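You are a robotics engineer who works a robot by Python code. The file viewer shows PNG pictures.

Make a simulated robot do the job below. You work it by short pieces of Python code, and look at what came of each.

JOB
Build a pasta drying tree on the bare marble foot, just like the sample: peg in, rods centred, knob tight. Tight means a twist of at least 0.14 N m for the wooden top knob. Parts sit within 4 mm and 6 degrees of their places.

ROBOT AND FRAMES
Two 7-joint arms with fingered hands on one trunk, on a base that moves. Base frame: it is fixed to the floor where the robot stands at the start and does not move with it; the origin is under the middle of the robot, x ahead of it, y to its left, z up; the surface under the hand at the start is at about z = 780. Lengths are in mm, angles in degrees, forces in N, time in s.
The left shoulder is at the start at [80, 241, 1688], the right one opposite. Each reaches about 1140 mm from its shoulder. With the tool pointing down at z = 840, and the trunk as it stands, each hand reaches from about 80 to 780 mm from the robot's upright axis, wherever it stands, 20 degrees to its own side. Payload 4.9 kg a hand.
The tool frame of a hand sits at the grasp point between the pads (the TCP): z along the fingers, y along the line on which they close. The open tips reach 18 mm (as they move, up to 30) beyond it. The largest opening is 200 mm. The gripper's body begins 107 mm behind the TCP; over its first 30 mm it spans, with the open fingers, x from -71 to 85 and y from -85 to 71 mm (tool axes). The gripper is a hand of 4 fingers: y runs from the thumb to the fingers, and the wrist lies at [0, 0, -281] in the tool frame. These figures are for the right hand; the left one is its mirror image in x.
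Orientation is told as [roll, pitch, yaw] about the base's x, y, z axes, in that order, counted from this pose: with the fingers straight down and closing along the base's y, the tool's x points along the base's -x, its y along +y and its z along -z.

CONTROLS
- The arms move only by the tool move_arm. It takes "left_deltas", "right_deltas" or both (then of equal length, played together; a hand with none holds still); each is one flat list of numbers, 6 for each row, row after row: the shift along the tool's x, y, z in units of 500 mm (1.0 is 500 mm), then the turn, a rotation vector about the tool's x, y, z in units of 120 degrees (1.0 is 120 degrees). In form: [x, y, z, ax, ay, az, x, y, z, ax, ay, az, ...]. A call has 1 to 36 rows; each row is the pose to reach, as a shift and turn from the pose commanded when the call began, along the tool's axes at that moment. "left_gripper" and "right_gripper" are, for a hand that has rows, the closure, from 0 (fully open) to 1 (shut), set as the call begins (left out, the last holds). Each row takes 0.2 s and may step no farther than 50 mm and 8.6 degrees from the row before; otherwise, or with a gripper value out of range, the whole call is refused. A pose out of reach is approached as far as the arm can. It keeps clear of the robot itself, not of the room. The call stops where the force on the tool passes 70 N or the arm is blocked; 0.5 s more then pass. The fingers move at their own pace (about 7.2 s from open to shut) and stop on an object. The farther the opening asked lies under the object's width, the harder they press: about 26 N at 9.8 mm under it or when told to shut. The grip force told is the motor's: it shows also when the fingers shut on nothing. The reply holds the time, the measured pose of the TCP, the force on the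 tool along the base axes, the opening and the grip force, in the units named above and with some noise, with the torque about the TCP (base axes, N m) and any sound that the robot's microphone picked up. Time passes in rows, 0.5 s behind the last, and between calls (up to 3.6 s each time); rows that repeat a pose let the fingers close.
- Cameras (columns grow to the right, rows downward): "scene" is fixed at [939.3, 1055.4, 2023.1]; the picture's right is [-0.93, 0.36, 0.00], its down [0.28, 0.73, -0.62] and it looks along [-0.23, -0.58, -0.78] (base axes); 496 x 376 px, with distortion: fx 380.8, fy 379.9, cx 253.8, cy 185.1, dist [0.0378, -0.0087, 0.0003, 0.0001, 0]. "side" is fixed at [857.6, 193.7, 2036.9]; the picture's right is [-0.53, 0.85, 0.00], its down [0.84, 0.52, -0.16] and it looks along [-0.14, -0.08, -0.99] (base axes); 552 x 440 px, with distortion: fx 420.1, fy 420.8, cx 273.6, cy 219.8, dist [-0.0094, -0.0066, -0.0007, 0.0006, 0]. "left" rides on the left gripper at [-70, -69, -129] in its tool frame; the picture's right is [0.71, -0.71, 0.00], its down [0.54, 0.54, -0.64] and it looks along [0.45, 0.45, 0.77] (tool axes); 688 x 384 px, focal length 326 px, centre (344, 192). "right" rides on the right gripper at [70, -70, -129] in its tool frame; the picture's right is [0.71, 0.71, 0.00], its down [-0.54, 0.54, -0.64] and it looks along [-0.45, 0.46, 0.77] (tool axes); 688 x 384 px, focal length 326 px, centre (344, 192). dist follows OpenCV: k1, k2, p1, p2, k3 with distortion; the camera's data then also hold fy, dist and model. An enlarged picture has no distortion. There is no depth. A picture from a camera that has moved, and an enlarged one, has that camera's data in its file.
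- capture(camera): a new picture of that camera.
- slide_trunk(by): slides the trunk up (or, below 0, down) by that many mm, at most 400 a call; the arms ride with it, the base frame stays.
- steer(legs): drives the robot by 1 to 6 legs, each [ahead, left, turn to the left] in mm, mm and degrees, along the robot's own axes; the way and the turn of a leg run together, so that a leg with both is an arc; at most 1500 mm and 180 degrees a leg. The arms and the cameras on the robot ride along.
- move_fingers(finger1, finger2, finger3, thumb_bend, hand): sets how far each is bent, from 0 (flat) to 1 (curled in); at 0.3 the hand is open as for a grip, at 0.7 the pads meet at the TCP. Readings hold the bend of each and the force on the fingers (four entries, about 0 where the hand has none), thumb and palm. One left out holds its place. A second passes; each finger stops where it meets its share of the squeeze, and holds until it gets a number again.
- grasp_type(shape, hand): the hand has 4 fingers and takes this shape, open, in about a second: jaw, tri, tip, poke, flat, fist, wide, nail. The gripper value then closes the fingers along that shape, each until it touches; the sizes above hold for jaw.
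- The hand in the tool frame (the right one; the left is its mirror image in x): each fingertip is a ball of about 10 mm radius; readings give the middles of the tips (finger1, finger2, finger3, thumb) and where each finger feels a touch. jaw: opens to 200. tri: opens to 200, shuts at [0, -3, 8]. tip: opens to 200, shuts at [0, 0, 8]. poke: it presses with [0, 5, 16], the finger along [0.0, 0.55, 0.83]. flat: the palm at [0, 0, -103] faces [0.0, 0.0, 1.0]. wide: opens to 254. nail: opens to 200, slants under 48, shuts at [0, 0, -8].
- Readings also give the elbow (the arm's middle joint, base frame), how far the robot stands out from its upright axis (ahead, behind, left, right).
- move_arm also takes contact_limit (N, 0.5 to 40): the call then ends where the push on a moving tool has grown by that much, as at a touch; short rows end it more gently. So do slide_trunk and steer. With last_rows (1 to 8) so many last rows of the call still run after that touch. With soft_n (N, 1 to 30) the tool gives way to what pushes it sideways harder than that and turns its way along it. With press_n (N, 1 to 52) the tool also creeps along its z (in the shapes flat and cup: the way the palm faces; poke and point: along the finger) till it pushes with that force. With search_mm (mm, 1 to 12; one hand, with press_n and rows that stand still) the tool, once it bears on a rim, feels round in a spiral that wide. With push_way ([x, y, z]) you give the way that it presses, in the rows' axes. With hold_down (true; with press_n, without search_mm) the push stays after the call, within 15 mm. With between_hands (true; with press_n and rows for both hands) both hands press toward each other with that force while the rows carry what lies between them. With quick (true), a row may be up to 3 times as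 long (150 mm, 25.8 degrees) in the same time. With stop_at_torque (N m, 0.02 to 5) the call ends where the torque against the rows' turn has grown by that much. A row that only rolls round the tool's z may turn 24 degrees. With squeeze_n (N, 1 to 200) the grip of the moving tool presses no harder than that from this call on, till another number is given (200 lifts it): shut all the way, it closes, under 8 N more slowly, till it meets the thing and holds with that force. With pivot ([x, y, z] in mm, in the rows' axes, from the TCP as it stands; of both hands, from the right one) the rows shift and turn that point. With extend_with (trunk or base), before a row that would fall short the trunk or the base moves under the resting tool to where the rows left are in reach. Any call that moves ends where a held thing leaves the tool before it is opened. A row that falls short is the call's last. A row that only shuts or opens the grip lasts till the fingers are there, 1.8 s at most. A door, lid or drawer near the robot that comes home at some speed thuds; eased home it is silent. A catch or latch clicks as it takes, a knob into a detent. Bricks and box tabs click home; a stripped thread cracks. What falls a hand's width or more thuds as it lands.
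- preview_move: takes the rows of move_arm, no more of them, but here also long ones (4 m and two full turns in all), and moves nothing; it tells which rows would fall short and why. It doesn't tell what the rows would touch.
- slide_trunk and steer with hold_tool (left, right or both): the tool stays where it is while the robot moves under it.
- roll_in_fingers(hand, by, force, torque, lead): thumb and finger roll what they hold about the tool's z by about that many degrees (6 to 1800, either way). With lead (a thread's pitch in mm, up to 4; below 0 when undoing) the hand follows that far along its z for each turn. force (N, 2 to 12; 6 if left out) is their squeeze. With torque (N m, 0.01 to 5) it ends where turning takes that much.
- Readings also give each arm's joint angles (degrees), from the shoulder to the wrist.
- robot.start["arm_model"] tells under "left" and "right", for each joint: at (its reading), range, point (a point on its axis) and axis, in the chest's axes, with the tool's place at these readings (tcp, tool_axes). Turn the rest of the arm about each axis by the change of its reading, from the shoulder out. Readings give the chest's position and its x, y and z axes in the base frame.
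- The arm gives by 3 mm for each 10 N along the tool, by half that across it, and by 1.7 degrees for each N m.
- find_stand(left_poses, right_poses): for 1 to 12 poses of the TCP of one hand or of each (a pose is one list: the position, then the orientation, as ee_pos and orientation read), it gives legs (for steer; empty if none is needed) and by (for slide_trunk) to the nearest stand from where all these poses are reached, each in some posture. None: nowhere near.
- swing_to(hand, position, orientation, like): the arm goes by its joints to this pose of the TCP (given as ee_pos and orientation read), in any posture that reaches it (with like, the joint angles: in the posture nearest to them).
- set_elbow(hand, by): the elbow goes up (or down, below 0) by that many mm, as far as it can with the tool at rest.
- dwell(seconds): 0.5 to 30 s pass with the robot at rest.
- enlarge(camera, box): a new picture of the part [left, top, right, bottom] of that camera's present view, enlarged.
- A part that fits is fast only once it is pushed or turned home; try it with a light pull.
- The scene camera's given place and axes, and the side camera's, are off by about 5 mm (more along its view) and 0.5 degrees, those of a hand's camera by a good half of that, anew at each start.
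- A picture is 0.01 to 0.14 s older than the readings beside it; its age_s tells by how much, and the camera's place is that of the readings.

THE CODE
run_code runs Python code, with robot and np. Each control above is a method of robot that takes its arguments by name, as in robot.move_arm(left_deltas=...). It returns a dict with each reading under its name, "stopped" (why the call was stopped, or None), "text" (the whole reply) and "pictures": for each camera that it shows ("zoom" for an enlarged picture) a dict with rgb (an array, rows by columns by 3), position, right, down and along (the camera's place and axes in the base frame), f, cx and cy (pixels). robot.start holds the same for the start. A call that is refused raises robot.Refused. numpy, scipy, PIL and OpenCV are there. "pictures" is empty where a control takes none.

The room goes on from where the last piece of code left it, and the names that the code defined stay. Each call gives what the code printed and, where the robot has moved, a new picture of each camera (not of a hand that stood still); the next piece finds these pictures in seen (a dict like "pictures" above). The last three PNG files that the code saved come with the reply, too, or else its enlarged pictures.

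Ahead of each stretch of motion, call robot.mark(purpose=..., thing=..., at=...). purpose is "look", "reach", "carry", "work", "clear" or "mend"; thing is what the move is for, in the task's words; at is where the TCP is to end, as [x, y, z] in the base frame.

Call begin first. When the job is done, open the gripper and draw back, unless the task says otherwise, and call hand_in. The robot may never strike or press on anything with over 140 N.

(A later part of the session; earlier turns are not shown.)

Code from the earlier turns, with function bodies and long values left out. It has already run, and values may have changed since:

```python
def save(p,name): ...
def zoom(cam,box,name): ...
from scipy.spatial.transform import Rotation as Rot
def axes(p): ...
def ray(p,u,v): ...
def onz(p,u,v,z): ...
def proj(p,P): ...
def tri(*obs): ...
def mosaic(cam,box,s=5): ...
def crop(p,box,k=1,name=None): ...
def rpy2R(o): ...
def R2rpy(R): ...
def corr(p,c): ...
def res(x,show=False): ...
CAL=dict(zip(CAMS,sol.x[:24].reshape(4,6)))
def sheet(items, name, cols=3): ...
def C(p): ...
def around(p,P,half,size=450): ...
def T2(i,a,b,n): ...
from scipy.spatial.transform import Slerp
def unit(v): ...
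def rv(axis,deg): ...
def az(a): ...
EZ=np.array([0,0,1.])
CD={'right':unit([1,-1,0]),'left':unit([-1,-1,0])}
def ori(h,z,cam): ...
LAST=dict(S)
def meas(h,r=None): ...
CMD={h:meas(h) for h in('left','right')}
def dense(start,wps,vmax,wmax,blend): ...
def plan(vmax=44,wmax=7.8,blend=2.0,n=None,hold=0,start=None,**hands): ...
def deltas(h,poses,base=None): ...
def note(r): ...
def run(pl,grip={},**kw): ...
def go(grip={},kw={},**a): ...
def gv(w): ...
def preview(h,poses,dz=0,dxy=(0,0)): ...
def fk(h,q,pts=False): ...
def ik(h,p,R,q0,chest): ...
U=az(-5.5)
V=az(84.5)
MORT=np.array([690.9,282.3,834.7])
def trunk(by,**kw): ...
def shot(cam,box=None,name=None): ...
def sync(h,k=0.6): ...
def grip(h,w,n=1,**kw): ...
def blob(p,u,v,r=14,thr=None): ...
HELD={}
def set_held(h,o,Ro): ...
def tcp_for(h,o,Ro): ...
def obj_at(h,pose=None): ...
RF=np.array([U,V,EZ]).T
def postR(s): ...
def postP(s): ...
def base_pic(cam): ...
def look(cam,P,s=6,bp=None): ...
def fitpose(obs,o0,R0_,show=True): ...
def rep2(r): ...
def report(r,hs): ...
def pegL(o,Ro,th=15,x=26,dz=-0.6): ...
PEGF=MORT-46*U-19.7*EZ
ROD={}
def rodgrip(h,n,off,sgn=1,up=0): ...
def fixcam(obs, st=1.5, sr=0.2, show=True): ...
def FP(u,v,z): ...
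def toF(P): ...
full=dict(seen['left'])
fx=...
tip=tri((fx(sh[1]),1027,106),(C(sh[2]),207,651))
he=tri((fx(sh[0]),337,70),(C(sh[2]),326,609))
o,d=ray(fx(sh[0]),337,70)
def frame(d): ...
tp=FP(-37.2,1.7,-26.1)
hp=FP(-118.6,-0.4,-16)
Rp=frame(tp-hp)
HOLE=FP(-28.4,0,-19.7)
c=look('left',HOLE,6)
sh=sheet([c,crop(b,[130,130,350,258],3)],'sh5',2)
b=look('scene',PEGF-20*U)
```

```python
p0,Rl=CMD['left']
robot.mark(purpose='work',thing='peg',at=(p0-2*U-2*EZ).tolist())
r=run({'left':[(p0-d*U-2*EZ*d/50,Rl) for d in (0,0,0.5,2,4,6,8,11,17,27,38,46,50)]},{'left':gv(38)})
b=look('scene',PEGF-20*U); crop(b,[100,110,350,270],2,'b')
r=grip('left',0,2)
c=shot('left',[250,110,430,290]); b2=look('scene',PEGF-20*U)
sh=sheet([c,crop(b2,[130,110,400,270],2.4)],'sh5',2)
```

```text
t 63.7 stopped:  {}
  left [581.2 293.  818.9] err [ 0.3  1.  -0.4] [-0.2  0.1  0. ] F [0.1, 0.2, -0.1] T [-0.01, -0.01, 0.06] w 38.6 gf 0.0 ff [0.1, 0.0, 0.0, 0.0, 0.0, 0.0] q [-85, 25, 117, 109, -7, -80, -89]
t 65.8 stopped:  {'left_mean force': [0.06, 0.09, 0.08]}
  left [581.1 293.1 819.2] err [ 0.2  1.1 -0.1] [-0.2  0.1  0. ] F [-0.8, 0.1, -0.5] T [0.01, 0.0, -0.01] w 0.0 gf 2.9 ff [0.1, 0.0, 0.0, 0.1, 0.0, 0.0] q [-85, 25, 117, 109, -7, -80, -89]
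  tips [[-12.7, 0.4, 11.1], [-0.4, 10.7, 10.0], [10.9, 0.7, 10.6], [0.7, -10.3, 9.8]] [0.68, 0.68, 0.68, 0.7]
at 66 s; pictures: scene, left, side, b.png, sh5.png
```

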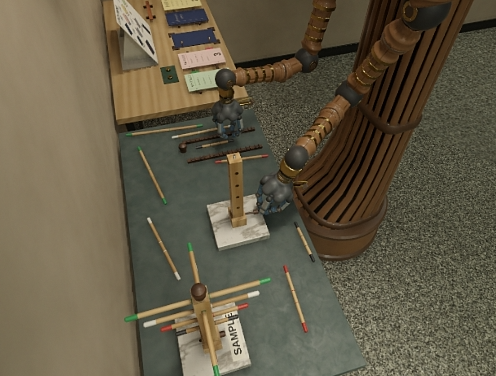

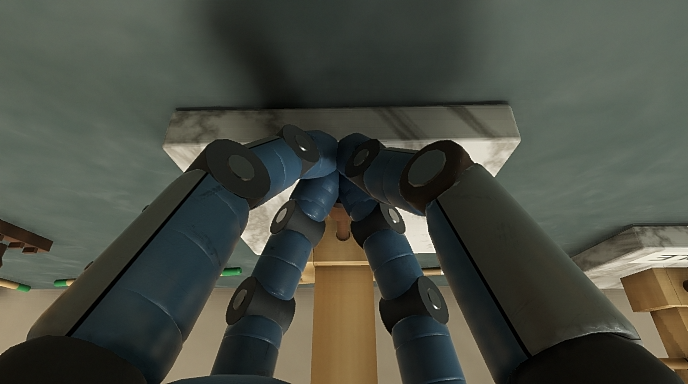

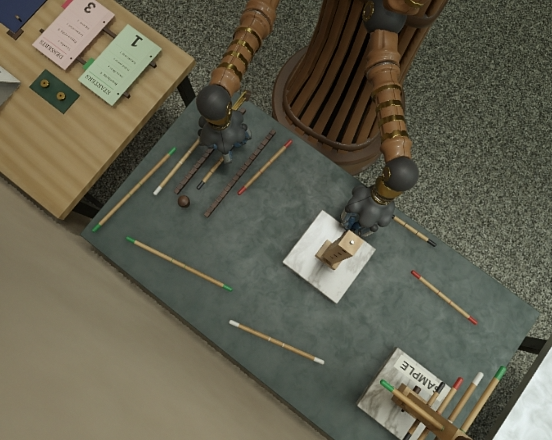

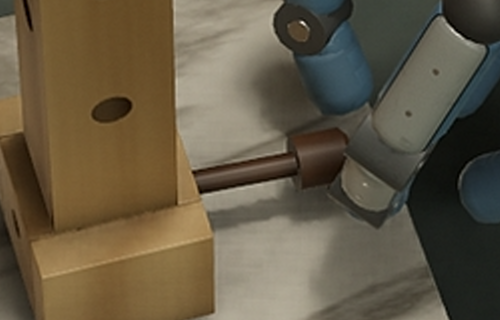

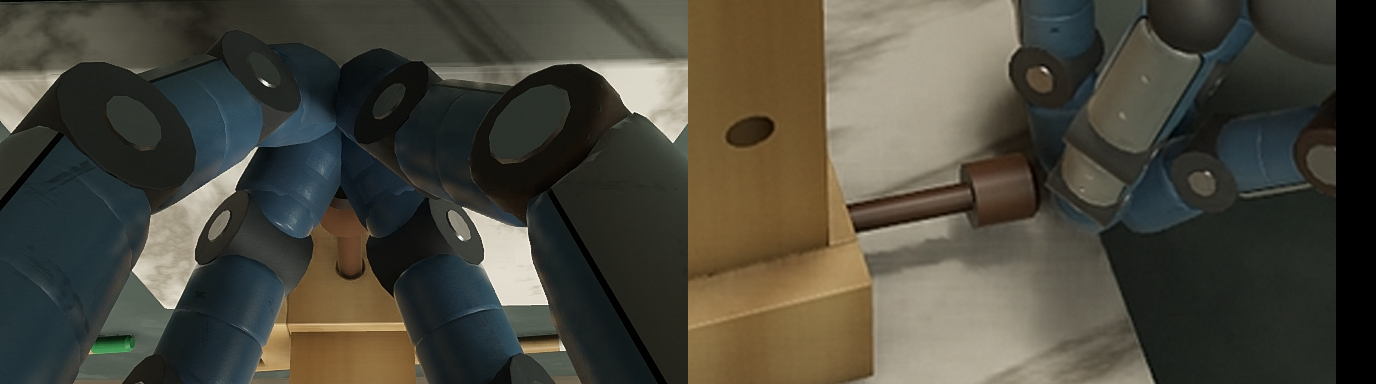

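```python
p1=CMD['left'][0]
r=go(left=[(p1+9*U+1.2*EZ+1*V,None,4),(p1+60*U+1.2*EZ+1*V,None,4)],blend=1,kw=dict(contact_limit=7))
print(toF(meas('left')[0]),r['left_fingertips'])
c=shot('left',[250,110,430,290]); b2=look('scene',PEGF-20*U); d=look('side',MORT); e=look('side',[916,673,815])
sh=sheet([c,crop(b2,[60,130,330,290],2.4),d,e],'sh5',2)
print(proj(C(sh[1]),FP(28.4,0,-19.7)),proj(C(sh[1]),FP(35,0,-19.7)),proj(C(sh[2]),FP(35,0,-19.7)))
```

```text
t 69.2 stopped: stopped in row 15 (left hand): the force on the tool changed by as much as was asked; the commanded pose now l {}
  left [625.7 289.6 819.2] err [-15.    2.3  -1.3] [-0.1  0.2  0. ] F [-2.6, 0.5, 1.4] T [0.01, 0.01, 0.02] w 3.3 gf 3.1 ff [0.0, 0.0, 0.1, 0.0, 0.0, 0.0] q [-76, 22, 104, 103, -8, -80, -84]
[-65.6   1.  -15.5] [[-12.6, -1.7, 8.6], [-1.6, 9.2, 8.1], [9.4, -0.3, 7.9], [0.1, -11.3, 8.2]]
[801.5 221.7] [777.5 227.4] [229.4 724.6]
at 69 s; pictures: scene, left, side, sh5.png
```

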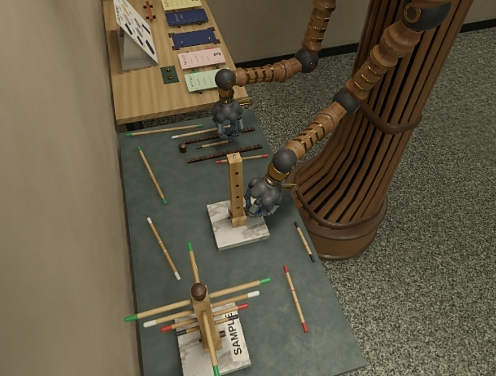

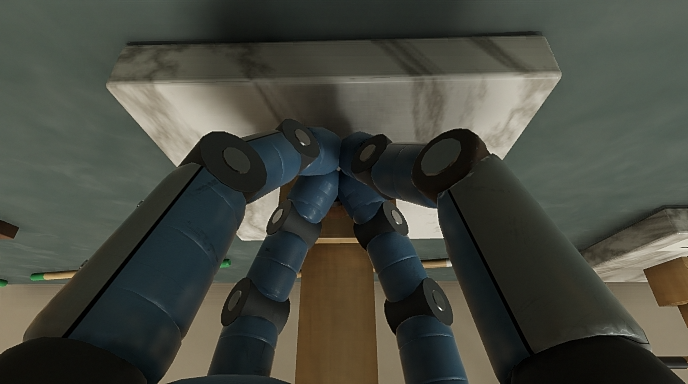

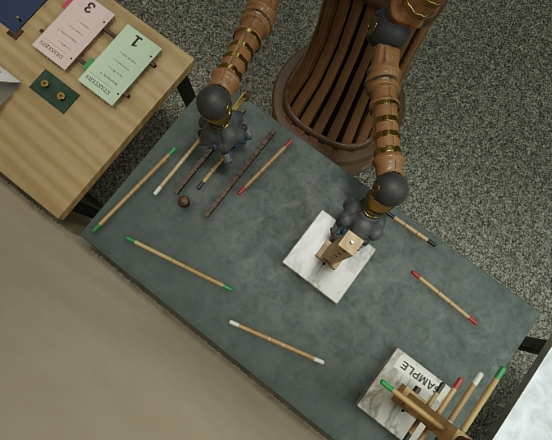

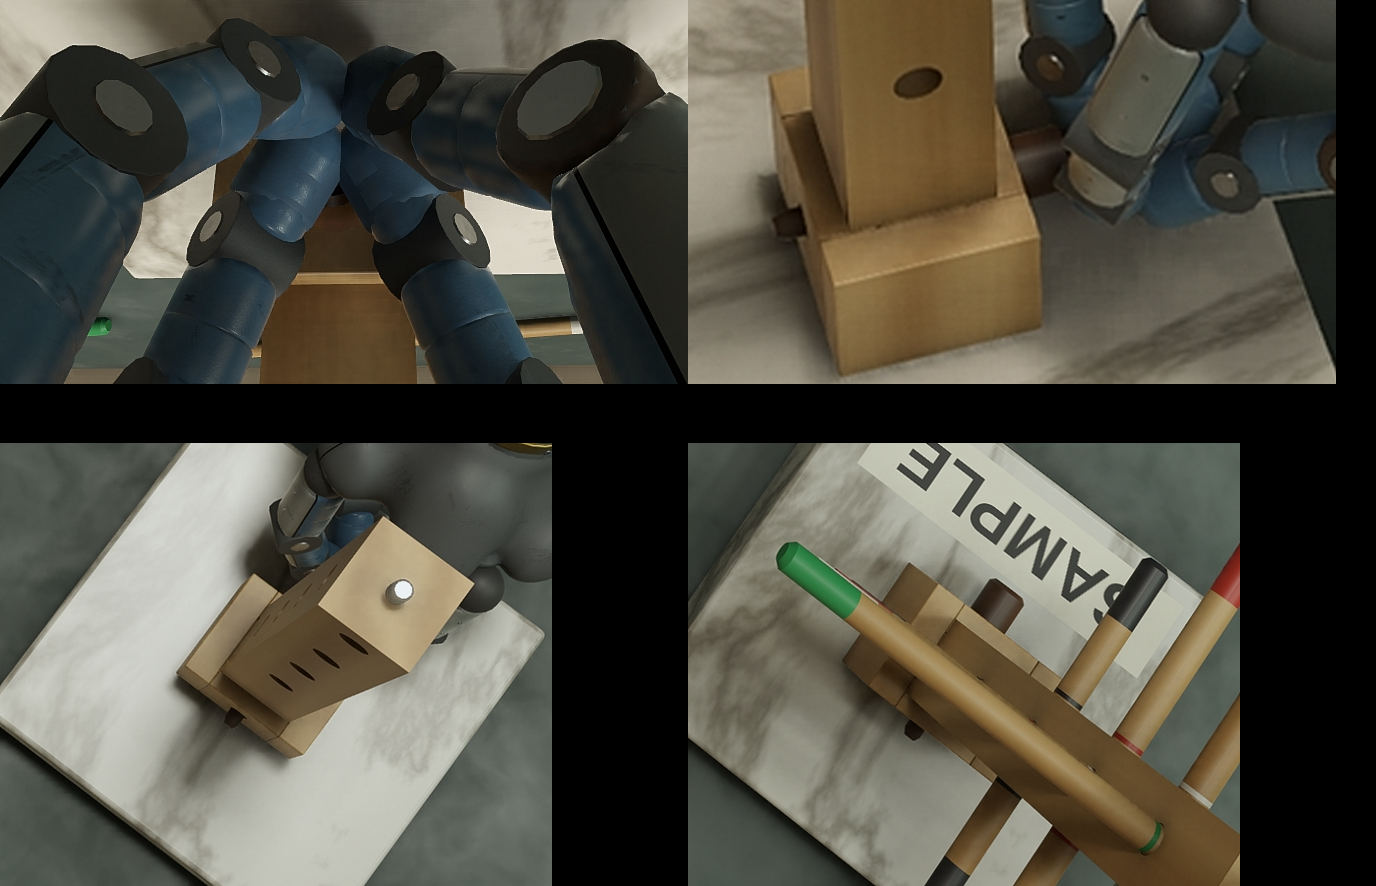

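```python
def rodpose(h,d,z,along,roll=0,side=None):
    # TCP pose with the grip 'along' mm before the post's axis, rod along d at height z over the socket
    zt=-EZ*np.cos(np.radians(roll))+(np.sin(np.radians(roll))*side if roll else 0)
    return MORT+z*EZ-along*d-11*zt,ori(h,zt,-d)
seqL=[(CMD['left'][0]-40*U+30*EZ,CMD['left'][1]),rodgrip('left','K2',70,up=45),rodgrip('left','K2',70),rodgrip('left','K2',70,up=60),rodpose('left',-V,60,188,70,U),rodpose('left',-V,60,70,70,U)]
preview('left',seqL[:3]); preview('left',seqL)
seqL2=[seqL[0],rodgrip('left','R2',98,up=45),rodgrip('left','R2',98),rodpose('left',-V,124,246),rodpose('left',-V,124,98)]
preview('left',seqL2)
ch=np.array(LAST['chest position'])
for sq in (seqL,seqL2):
    q=np.array(LAST['left_joint angles'])
    for p,R in sq:
        q,e,el=ik('left',p,R,q,ch); print(p,q,round(e,2),el)
```

```text
every row is in reach
left fingertips at the last pose, as now bent (base frame): [[482.0, 534.0, 770.0], [481.0, 518.0, 771.0], [496.0, 515.0, 771.0], [498.0, 531.0, 771.0]]
every row is in reach
left fingertips at the last pose, as now bent (base frame): [[693.0, 363.0, 890.0], [690.0, 347.0, 889.0], [696.0, 345.0, 904.0], [698.0, 360.0, 905.0]]
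every row is in reach
left fingertips at the last pose, as now bent (base frame): [[692.0, 391.0, 962.0], [690.0, 375.0, 963.0], [705.0, 372.0, 963.0], [708.0, 387.0, 963.0]]
[585.9 293.4 849.2] [-82.8  24.9 112.8 111.   -8.6 -84.1 -87.8] 0.0 [ 140.5   74.2 1075.2]
[490.  522.9 823.3] [ -83.   -15.5  105.1   97.8   15.1 -101.7 -157.6] 0.01 [ 105.   375.  1059.2]
[490.  522.9 778.3] [ -82.7  -14.5  104.3   92.2   14.   -95.8 -158.8] 0.0 [ 105.4  367.3 1056.9]
[490.  522.9 838.3] [ -83.4  -16.   105.5   99.6   15.7 -103.6 -157.1] 0.0 [ 105.3  379.  1060.5]
[698.6 470.4 898.5] [ -68.   -30.9   68.7   91.6   63.9  -13.5 -172. ] 0.05 [  35.6  456.9 1095.6]
[687.3 353.  898.5] [ -45.4  -19.7   48.4   99.9   37.9  -18.5 -159.9] 0.02 [  15.5  352.1 1056.7]
[585.9 293.4 849.2] [-82.8  24.9 112.8 111.   -8.6 -84.1 -87.8] 0.0 [ 140.5   74.2 1075.2]
[627.3 734.  823.3] [-107.   -58.2   90.1   54.6   62.7  -69.6 -157.1] 23.47 [ 231.  593. 1252.]
[627.3 734.  778.3] [-107.   -55.1   90.    52.1   60.6  -65.2 -158.4] 36.1 [ 227.2  580.2 1231.7]
[714.5 527.2 969.7] [-107.   -62.    90.    87.3   61.5  -82.2 -125.9] 52.66 [ 235.3  607.3 1278. ]
[700.3 379.8 969.7] [-107.   -52.6   90.   101.6   52.4  -87.8 -114.3] 72.37 [ 223.8  569.  1215.8]
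at 69 s; pictures: scene, side
```

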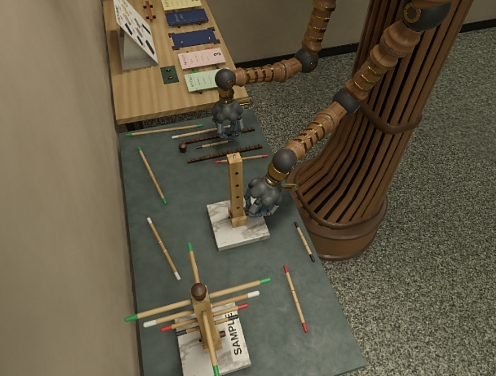

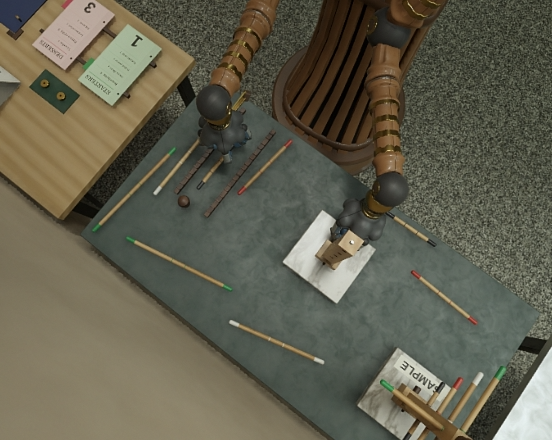

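```python
def tipcal(h,p):
    # shift the hand camera so that its picture agrees with the fingertips
    return p
robot.mark(purpose='reach',thing='black rod',at=rodgrip('left','K2',70)[0].tolist())
r=go(left=[(CMD['left'][0]-30*U+15*EZ,None,20),rodgrip('left','K2',70,up=45),rodgrip('left','K2',70,up=22)+(14,)],grip={'left':gv(34)})
def showrod(h,n,sgn=1):
    a=shot(h,[230,40,450,340]); c,d,L=ROD[n]; d=d*sgn; b=look('scene',CMD[h][0]-10*EZ)
    a=crop(a,[200,0,490,384],1.5); sh=sheet([a,crop(b,[50,0,450,375],1.5)],'sh5',2); p,R=meas(h)
    for q in sh: print(q['cam'],'rod rear',proj(C(q),c-L*d),'front',proj(C(q),c+L*d),'tips',[proj(C(q),p+R@np.array(t)).round().tolist() for t in LAST[h+'_fingertips']],round(q['f']))
    return sh
sh=showrod('left','K2')
b2=look('scene',PEGF); crop(b2,[60,90,330,290],2,'b')
```

```text
t 73.5 stopped:  {}
  left [489.3 522.7 801.6] err [-0.7 -0.2  1.3] [ 0.1 -0.2  0. ] F [-0.3, -0.2, -0.2] T [-0.01, 0.0, 0.01] w 34.5 gf 0.0 ff [0.0, 0.0, 0.0, 0.1, 0.0, 0.1] q [-78, -23, 92, 96, 23, -96, -150]
left rod rear [225.  142.9] front [224.5 502.9] tips [[143.0, 196.0], [157.0, 311.0], [290.0, 308.0], [303.0, 197.0]] 627
scene rod rear [910.2 353.4] front [740.5   0. ] tips [[964.0, 306.0], [922.0, 228.0], [836.0, 255.0], [874.0, 334.0]] 3405
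at 74 s; pictures: scene, left, side, sh5.png, b.png
```

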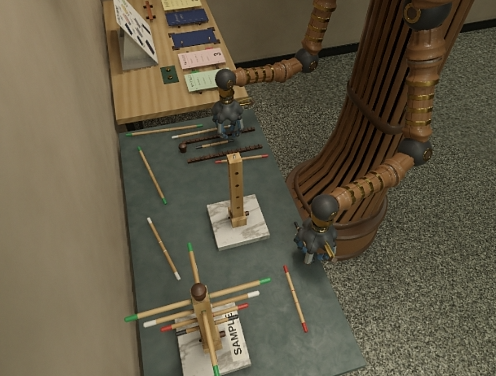

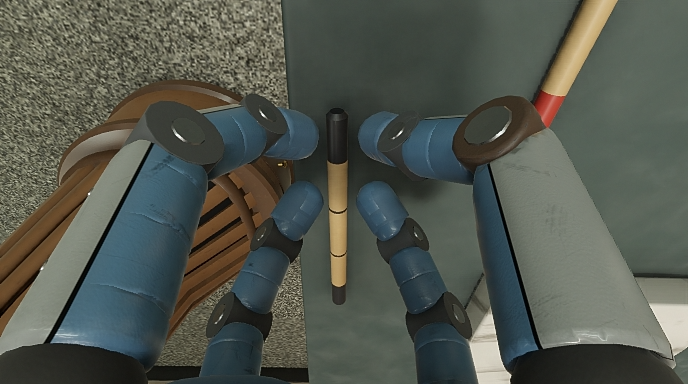

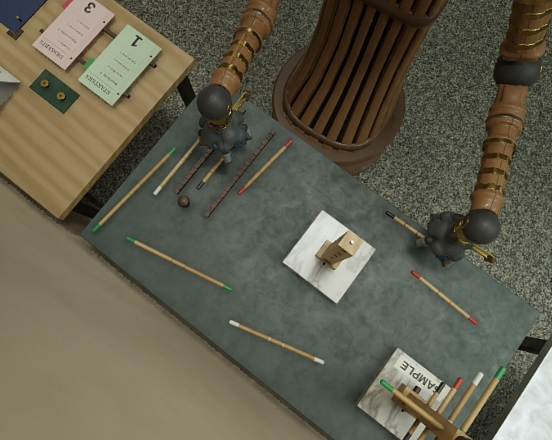

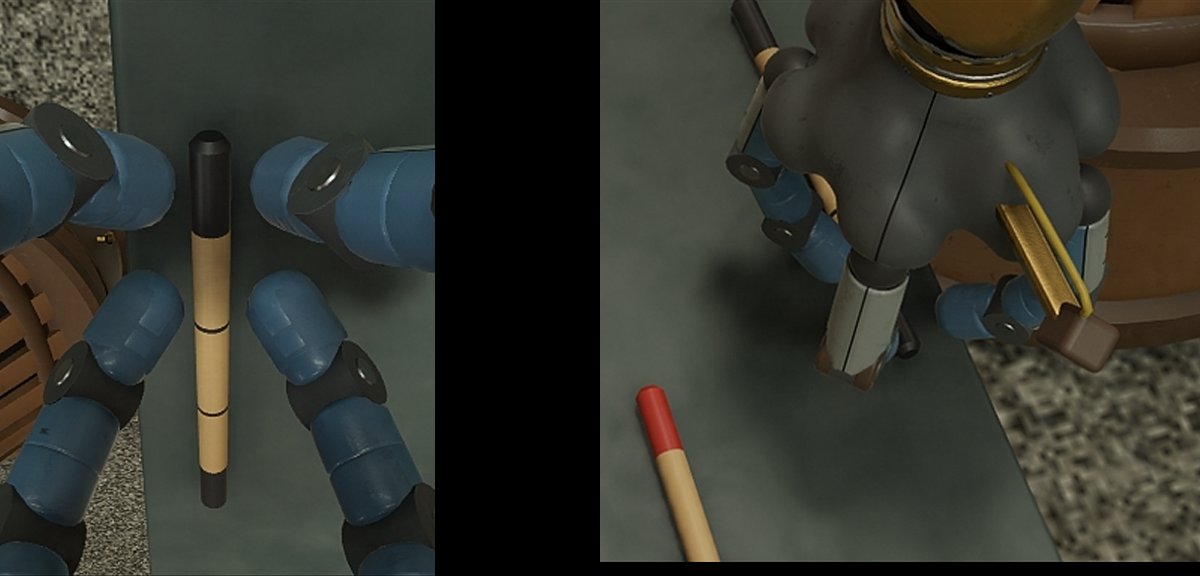

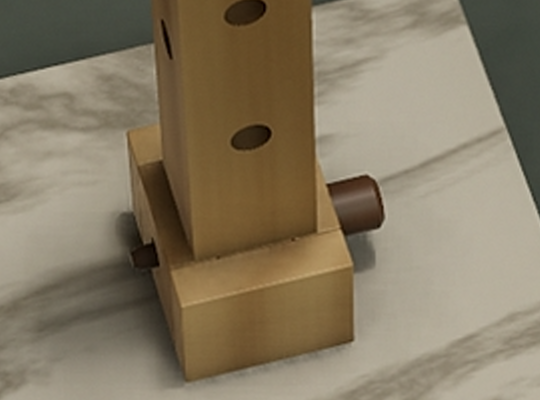

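```python
CAL['left']=CAL['left']+[2.5,2,0,0,0,0]; CAL['right']=CAL['right']+[1.6,-0.3,0,0,0,0]
c,d,L=ROD['K2']; lat=np.cross(EZ,d)
pg,Rg=rodgrip('left','K2',67); pg=pg-1.2*lat
r=go(left=[(pg+4*EZ,Rg,5),(pg-4*EZ,Rg,1.5)],blend=1,kw=dict(contact_limit=3))
print(r['left_fingertips'])
```

```text
t 75.7 stopped: stopped in row 8 (left hand): the force on the tool changed by as much as was asked; the commanded pose now li {'left_touch': [None, None, [25.2, 1.1, 20.2], None]}
  left [487.8 519.9 779.6] err [-0.8 -0.   5.3] [ 0.1 -0.2  0. ] F [-0.3, -0.1, 1.3] T [-0.03, -0.03, 0.03] w 34.5 gf 0.1 ff [0.1, 0.3, 0.6, 0.1, 0.0, 0.0] q [-77, -22, 91, 94, 22, -94, -150]
[[-27.5, 0.4, 7.7], [-0.1, 26.7, 8.0], [26.8, 0.2, 8.0], [0.4, -27.4, 7.6]]
at 76 s; pictures: scene, left, side
```

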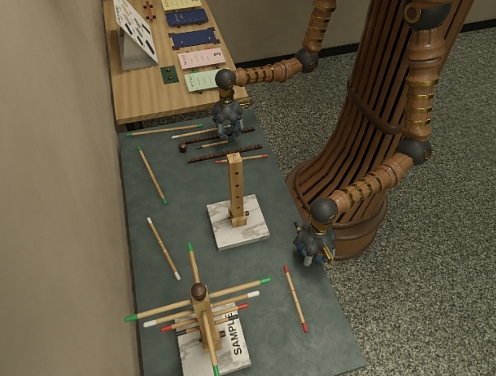

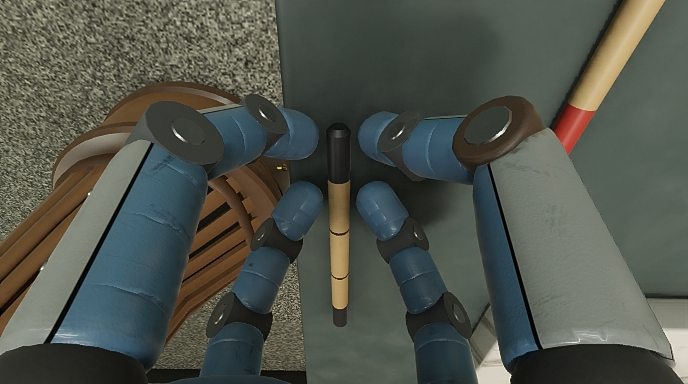

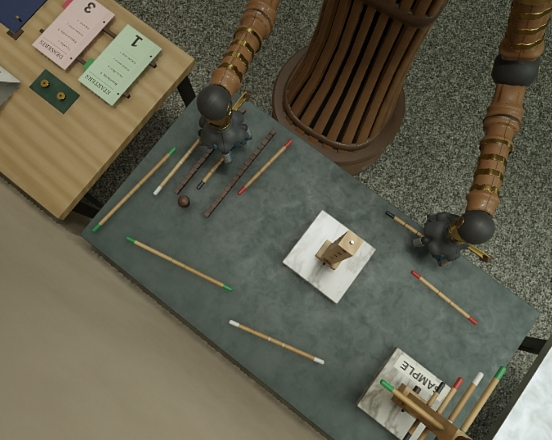

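```python
r=grip('left',0,4,squeeze_n=6)
robot.mark(purpose='carry',thing='black rod',at=rodpose('left',-V,60,68,70,U)[0].tolist())
if min(np.array(r['left_finger forces'])[[0,1,2,4]])>1:
    r=go(left=[(CMD['left'][0]+16*EZ,None,5)]); print(r['left_fingertips'])
sh=showrod('left','K2')
```

```text
t 77.4 stopped:  {'left_mean force': [0.0, -0.39, 2.27], 'left_touch': [[-9.4, -1.7, 11.0], [1.3, 9.0, 11.9], [11.0, 3.6, 13.0], [-4.6, -11.8, 12.1]]}
  left [487.9 519.6 782. ] err [ 0.1 -0.3  2.4] [ 0.1 -0.1  0. ] F [1.0, -0.3, 4.7] T [-0.02, 0.0, 0.0] w 15.1 gf 4.8 ff [3.6, 4.4, 3.8, 0.0, 3.7, 0.1] q [-77, -22, 91, 94, 22, -94, -150]
  tips [[-14.2, 1.1, 6.8], [-2.4, 13.6, 6.8], [14.5, -1.5, 8.0], [-0.2, -16.2, 6.6]] [0.69, 0.69, 0.69, 0.67]
t 79.0 stopped:  {'left_touch': [[-10.3, -2.2, 14.9], [1.3, 10.0, 14.6], [11.6, 3.1, 15.6], [-4.1, -11.3, 12.9]]}
  left [488.5 519.9 795.4] err [ 0.7 -0.  -0.2] [-0. -0. -0.] F [-0.8, 1.1, 1.0] T [0.03, 0.0, 0.01] w 15.3 gf 6.0 ff [3.7, 5.0, 4.3, 0.0, 2.7, 0.0] q [-77, -23, 91, 96, 23, -95, -150]
[[-15.7, 1.0, 6.9], [-2.4, 12.6, 6.5], [14.2, -2.1, 6.7], [0.1, -14.6, 6.3]]
left rod rear [220.6 131.1] front [221.9 503.4] tips [[169.0, 214.0], [177.0, 270.0], [258.0, 273.0], [257.0, 216.0]] 627
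scene rod rear [910.2 353.4] front [740.5   0. ] tips [[934.0, 293.0], [913.0, 257.0], [862.0, 269.0], [883.0, 307.0]] 3405
at 79 s; pictures: scene, left, side, sh5.png
```

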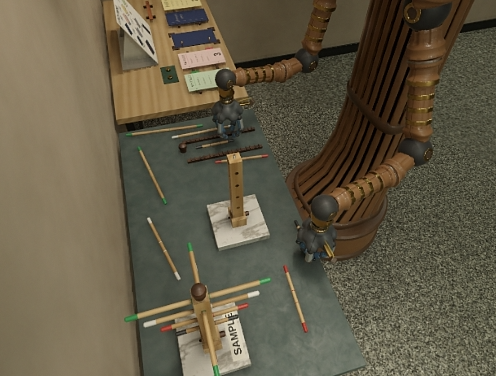

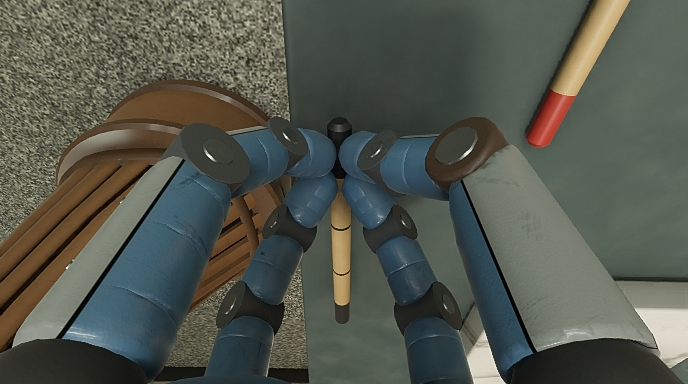

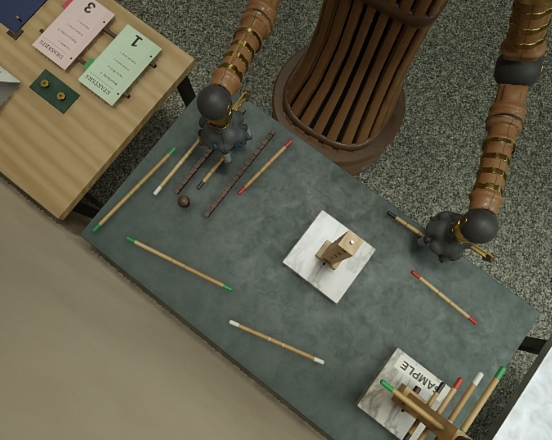

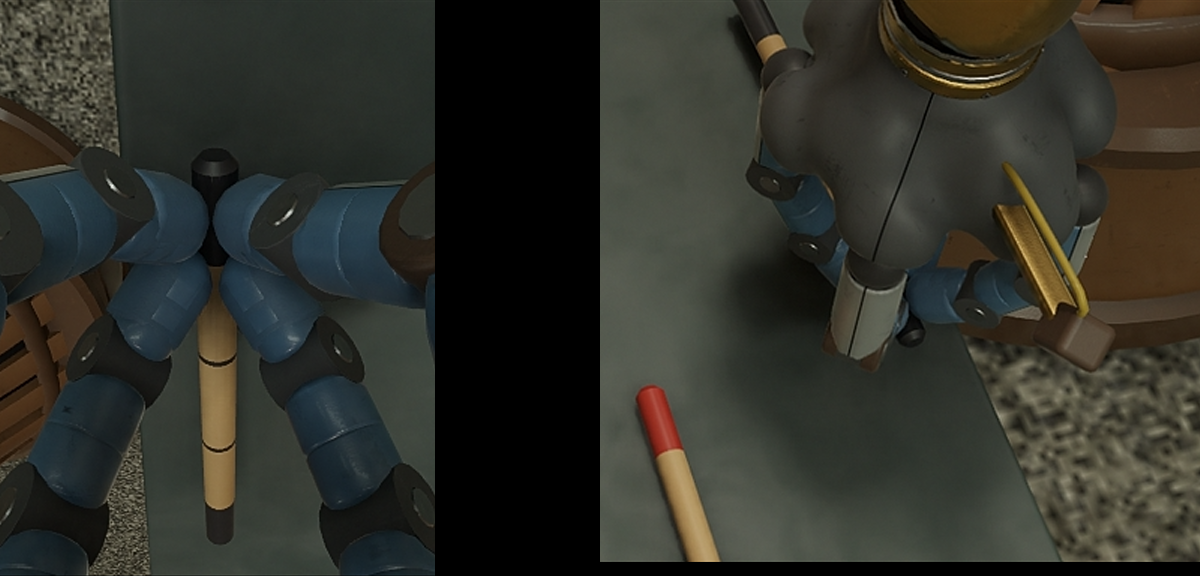

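```python
def rodview(h): return crop(shot(h,[290,105,390,335]),[284,0,404,384],2)
v0=rodview('left')
pe,Re=rodpose('left',-V,60,190,70,U)
Rm=Slerp([0,1],Rot.from_matrix([CMD['left'][1],Re]))(0.35).as_matrix()
r=go(left=[(np.array([545,512,815.]),Rm,14)],wmax=5); print(r['left_fingertips'])
v1=rodview('left'); sheet([v0,v1],'sh5');
```

```text
t 81.0 stopped:  {'left_touch': [[-11.1, -2.2, 14.8], [1.5, 9.8, 15.5], [11.3, 2.6, 16.6], [-3.7, -12.6, 12.4]]}
  left [545.7 512.7 817.1] err [0.7 0.7 2.1] [-0.1 -0.  -0. ] F [-0.8, 0.1, -0.3] T [-0.03, -0.04, -0.03] w 15.3 gf 5.9 ff [3.8, 5.2, 5.3, 0.0, 3.2, 0.1] q [-59, -24, 76, 102, 31, -72, -153]
[[-15.7, 1.0, 6.9], [-2.4, 12.6, 6.5], [14.2, -2.1, 6.7], [0.1, -14.6, 6.3]]
at 81 s; pictures: scene, left, side, sh5.png
```

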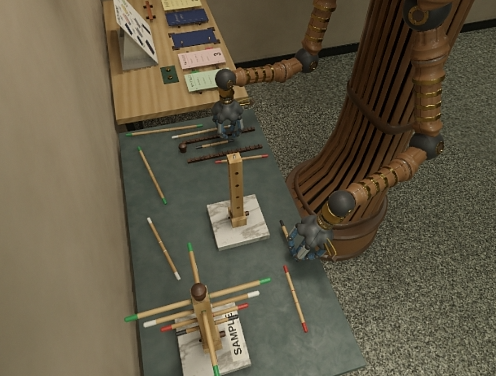

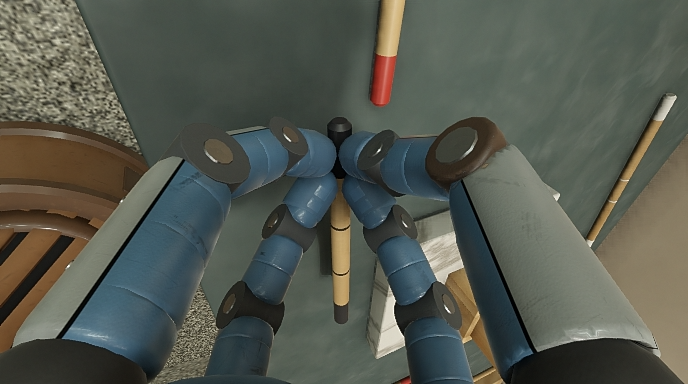

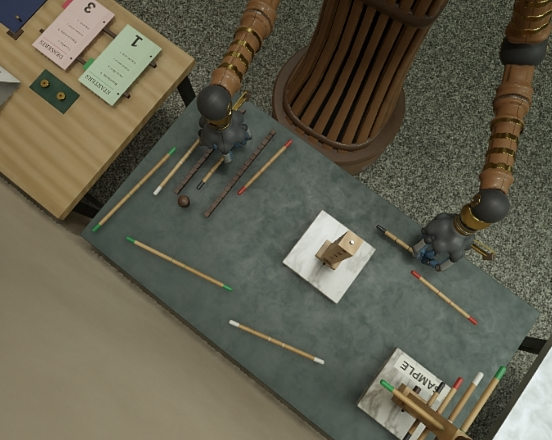

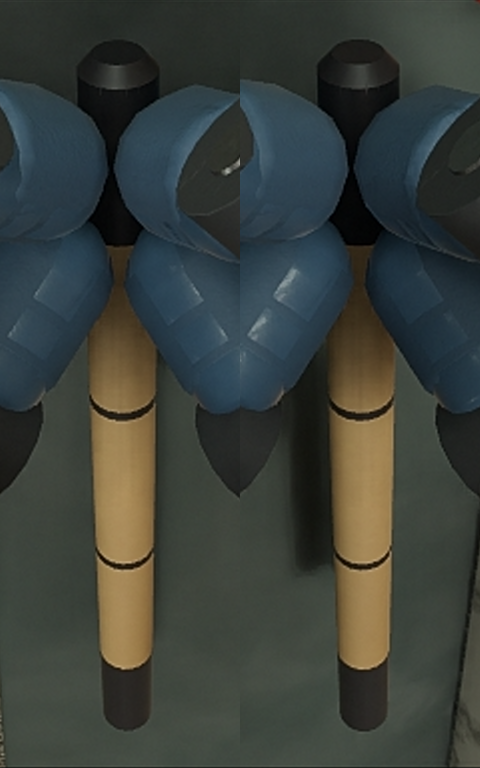

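```python
def held_rod(h,L,off,zt=17):
    f=-CD[h]; HELD[h]=(f*(L+off)+zt*EZ,np.array([f,np.cross(-EZ,f),-EZ]).T)   # origin at the leading tip
def rodframe(d,roll=0): return rv(d,roll)@frame(d)
held_rod('left',90,67)
RK=rodframe(-V,70); print(tcp_for('left',FP(0,32,60),RK)[1][:,2])
if tcp_for('left',FP(0,32,60),RK)[1][0,2]<0: RK=rodframe(-V,-70)
sync('left',0.4)
r=go(left=[tcp_for('left',FP(-6,42,62),RK)+(30,),tcp_for('left',FP(0,32,60),RK)+(8,)],wmax=6.5)
a=rodview('left'); c=look('left',FP(0,20,60),6); b=look('scene',FP(0,90,60)); d=look('side',FP(0,110,60))
sh=sheet([c,b,d,crop(a,[0,0,240,768],0.5)],'sh5',2)
for q in sh: print(q['cam'],'tip',proj(C(q),FP(0,32,60)),'rear',proj(C(q),FP(0,212,60)),'hole',proj(C(q),FP(0,20,60)),q['f'])
```

```text
[ 0.9 -0.1 -0.3]
t 83.4 stopped:  {'left_touch': [[-11.3, -3.0, 14.0], [1.1, 9.9, 13.2], [11.7, 3.2, 15.0], [-4.0, -11.9, 11.9]]}
  left [691.7 471.1 900.8] err [-1.4 -0.9  0.3] [ 0.2 -0.1 -0.1] F [0.0, 0.2, 0.2] T [0.03, 0.01, -0.01] w 15.3 gf 5.9 ff [3.7, 5.4, 5.1, 0.1, 3.1, 0.0] q [-72, -38, 64, 93, 44, -7, -145]
left tip [341.1 148.5] rear [  309.3 -1011.2] hole [342.3 192.2] 1953.3
scene tip [910.2 109.3] rear [993.4 364.6] hole [905.2  93.7] 2264.0
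side tip [136.7 558.6] rear [463.7 804.6] hole [115.3 542.4] 2514.8
left tip [748.  791.6] rear [739.2 467.9] hole [748.4 803.7] 545.1
at 83 s; pictures: scene, left, side, sh5.png
```

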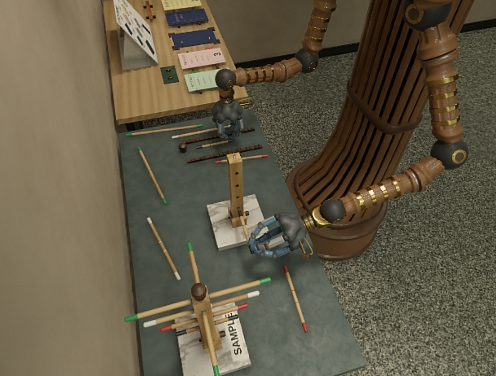

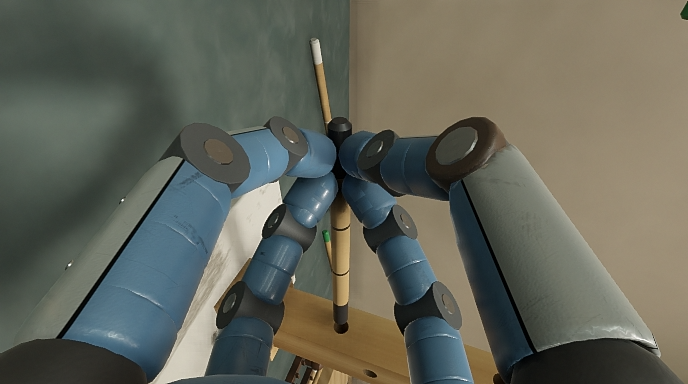

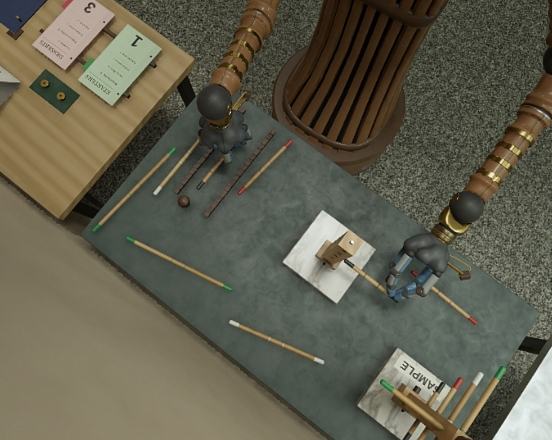

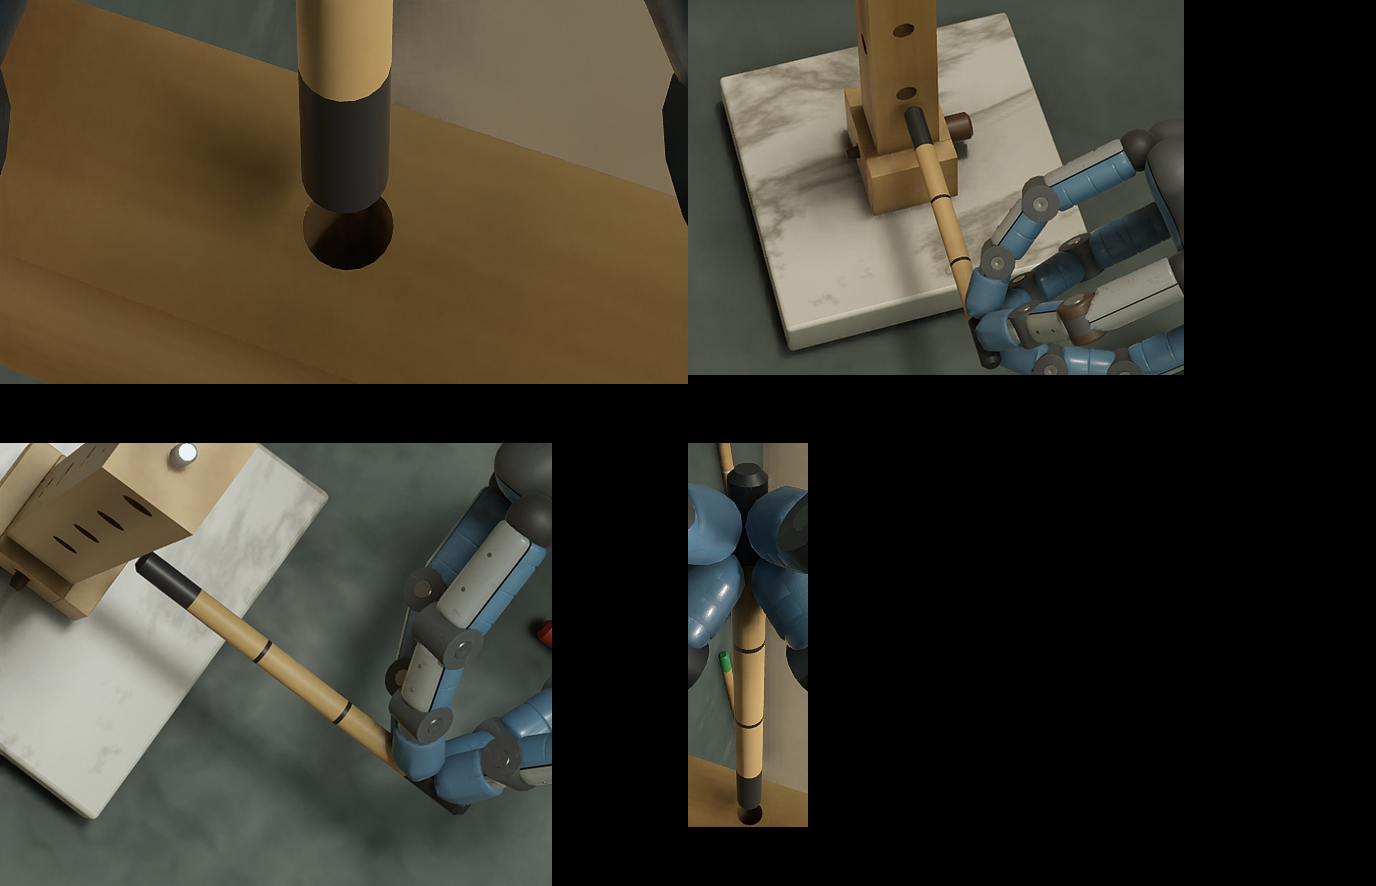

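```python
robot.mark(purpose='work',thing='black rod',at=tcp_for('left',FP(0,-91.5,60),RK)[0].tolist())
r=go(left=[tcp_for('left',FP(0,12,60),RK)+(3.5,),tcp_for('left',FP(0,-91.5,60),RK)+(5,)],blend=1,kw=dict(contact_limit=4))
print(toF(obj_at('left',meas('left'))[0]))
c=shot('left',[230,100,450,300]); b=look('scene',FP(0,20,60)); d=look('side',FP(0,0,60))
sh=sheet([c,b,d],'sh5',2)
for q in sh: print(q['cam'],'tip',proj(C(q),FP(0,-90,60)),'rear',proj(C(q),FP(0,90,60)),'hole',proj(C(q),FP(0,20,60)),q['f'])
```

```text
t 89.3 stopped:  {'left_touch': [[-11.5, -0.4, 13.8], [1.0, 9.5, 14.1], [10.7, 1.7, 15.0], [-3.8, -12.1, 14.4]]}
  left [679.7 349.6 900.9] err [-1.6  0.6  0.4] [ 0.2 -0.1 -0.1] F [-0.6, -0.1, 0.9] T [-0.02, -0.01, -0.01] w 15.3 gf 5.7 ff [3.6, 5.5, 4.9, 0.0, 3.1, 0.0] q [-51, -23, 49, 102, 28, -16, -146]
[ -1.9 -91.1  59.9]
left tip [347. 412.] rear [339.   33.6] hole [343.2 232.2] 626.9
scene tip [890.9  52.8] rear [965.6 282.1] hole [935.2 188.7] 2264.0
side tip [118.3 545.6] rear [439. 787.] hole [313.1 692.2] 2519.3
at 89 s; pictures: scene, left, side, sh5.png
```

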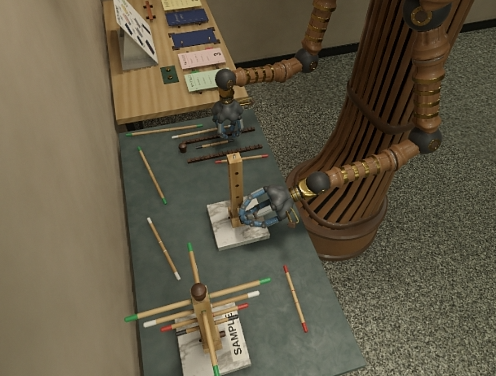

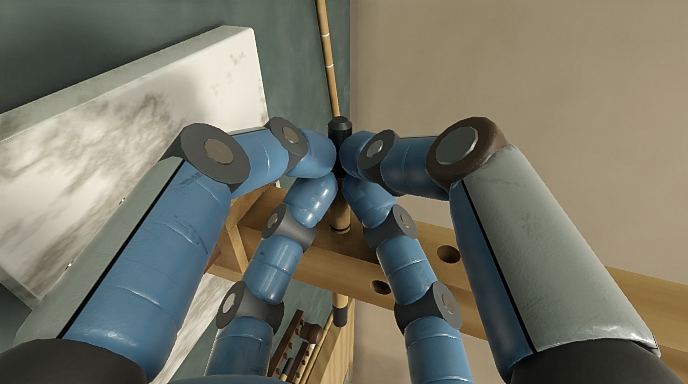

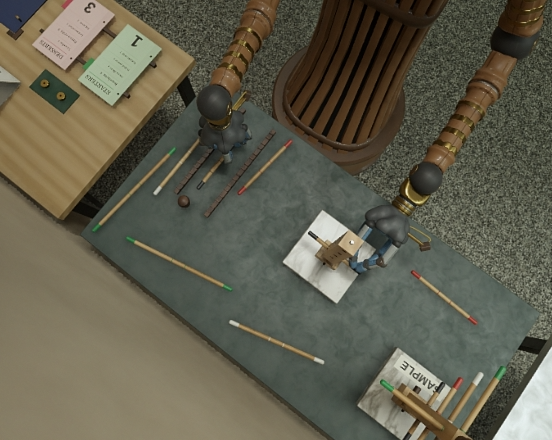

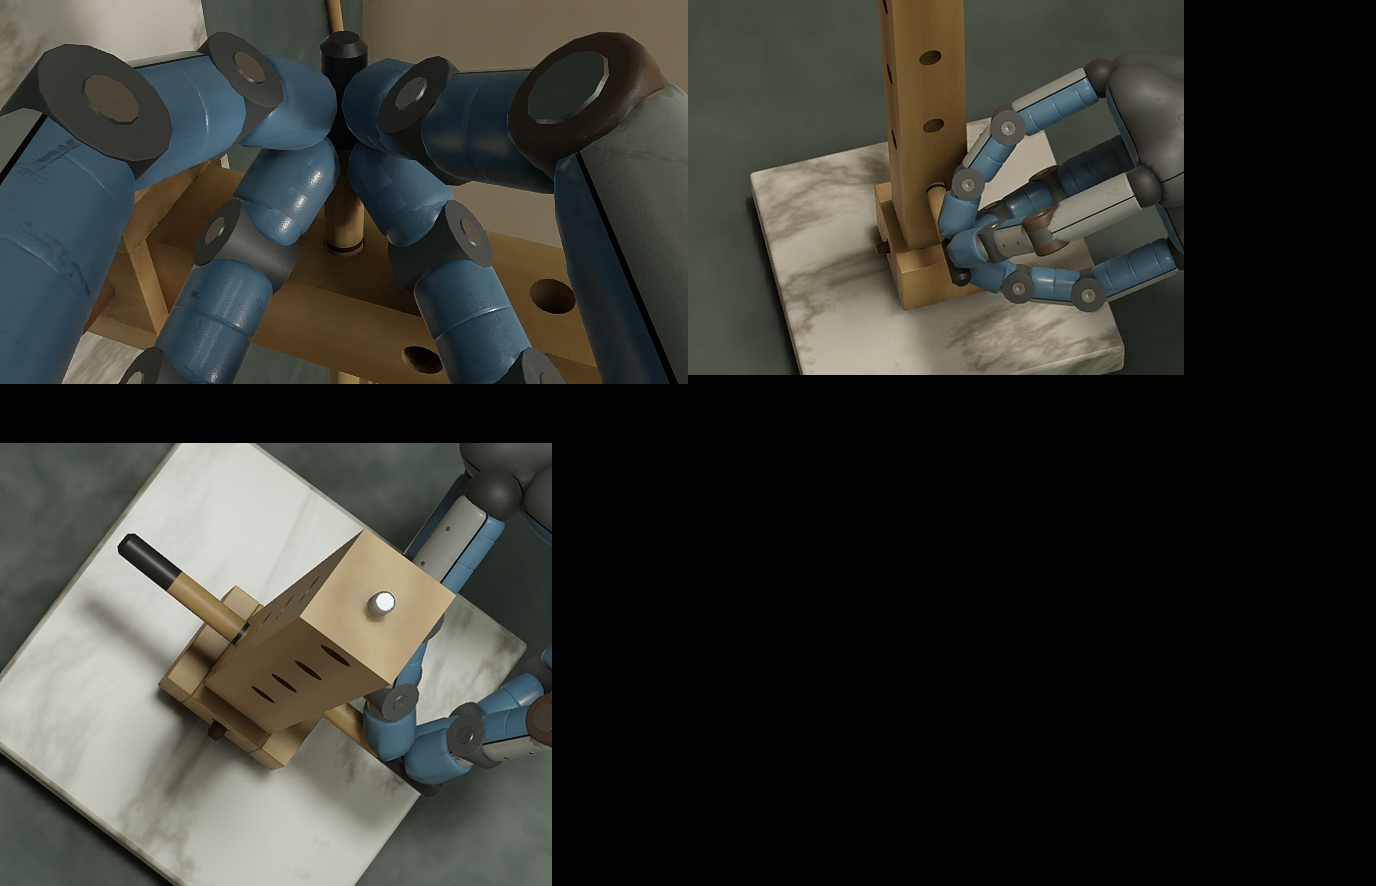

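```python
def near(cam,P,half,size=400):
    p=look(cam,P); u,v=proj(C(p),P); return crop(p,[u-half,v-half,u+half,v+half],size/(2*half))
sh=sheet([near('left',FP(-4,20,61),110),near('scene',FP(0,20,60),35),near('side',FP(0,-20,60),35)],'sh5',3)
```

```text
at 89 s; pictures: sh5.png
```

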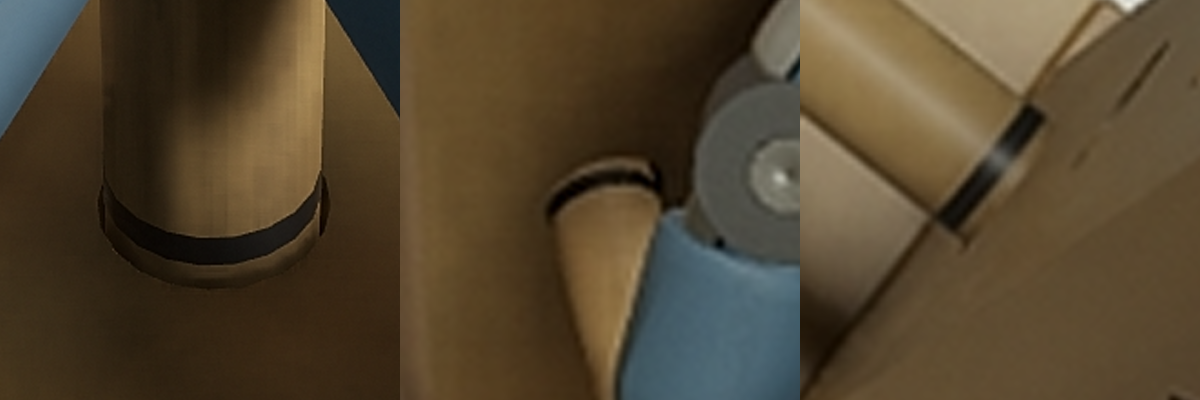

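```python
pl_,Rl=CMD['left']
robot.mark(purpose='clear',thing='black rod',at=(pl_-40*Rl[:,2]+20*V).tolist())
r=grip('left',32)
robot.mark(purpose='reach',thing='red rod',at=rodgrip('left','R2',99)[0].tolist())
r=go(left=[(pl_-30*Rl[:,2]+12*V,None,14),(pl_-50*Rl[:,2]+80*V,None,30),rodgrip('left','R2',99,up=50),rodgrip('left','R2',99,up=20)+(15,)])
a=[near('scene',FP(0,20,60),35,300),near('side',FP(0,-20,60),35,300)]; sheet(a,'b')
sync('right',0.4)
sh=showrod('right','K1')
ch=np.array(LAST['chest position'])
for rl in (70,): 
    q=np.array(LAST['right_joint angles'])
    for p,R in [rodgrip('right','K1',67),rodpose('right',U,92,190,rl/2,V),rodpose('right',U,92,190,rl,V),rodpose('right',U,92,67,rl,V)]:
        q,e,el=ik('right',p,R,q,ch); print(p,q,round(e,2),el)
```

```text
t 90.3 stopped:  {'left_mean force': [-0.01, 0.16, 0.07], 'left_touch': [None, None, [60.7, 5.6, -20.9], None]}
  left [682.3 349.3 899.8] err [ 1.   0.3 -0.7] [ 0.2 -0.1 -0.1] F [0.7, 1.3, 0.4] T [-0.03, -0.03, -0.05] w 32.4 gf 0.0 ff [0.0, 0.0, 0.8, 0.0, 0.1, 0.0] q [-51, -24, 49, 102, 28, -16, -146]
  tips [[-25.3, -0.3, 7.8], [0.6, 26.1, 8.4], [24.4, 0.2, 8.0], [0.3, -26.4, 7.6]] [0.64, 0.63, 0.64, 0.63]
t 93.9 stopped:  {'left hand out of reach, approached as far as the arm can': 'row 15 (row 15: joint 1 at its end (1 is at the shoulder); short by 17.0 mm and 4.0 degrees)'}
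  left [627.4 711.  833.2] err [ -0.1 -24.   34.9] [-0.6 -5.3  0.2] F [0.7, 0.2, -0.2] T [0.01, -0.03, 0.01] w 32.5 gf 0.0 ff [0.0, 0.0, 0.1, 0.1, 0.1, 0.1] q [-106, -58, 90, 58, 64, -68, -155]
right rod rear [206.   92.8] front [210.7 442.9] tips [[282.0, 179.0], [275.0, 300.0], [138.0, 300.0], [124.0, 177.0]] 627
scene rod rear [936.  344.5] front [593.4 413.2] tips [[942.0, 297.0], [864.0, 314.0], [847.0, 260.0], [922.0, 246.0]] 3417
[ 571.  -152.8  778.3] [ -0.    5.4 -10.8  91.9   1.1 -97.5 -28.4] 0.0 [ 163.7 -230.6 1046.4]
[501.2 294.2 935.7] [-27.2  14.6 -18.6  95.9  25.8 -81.3   9.6] 0.0 [ 208.6 -157.8 1064.9]
[500.8 290.2 930.5] [-22.    2.6 -12.5  90.8  63.  -54.3 -25.1] 0.01 [ 133.9 -207.2 1042.7]
[623.2 278.4 930.5] [-18.9  16.3  -9.8  73.5  69.4 -58.3 -32.4] 0.0 [ 233.9 -178.3 1070. ]
at 94 s; pictures: scene, left, side, b.png, sh5.png
```

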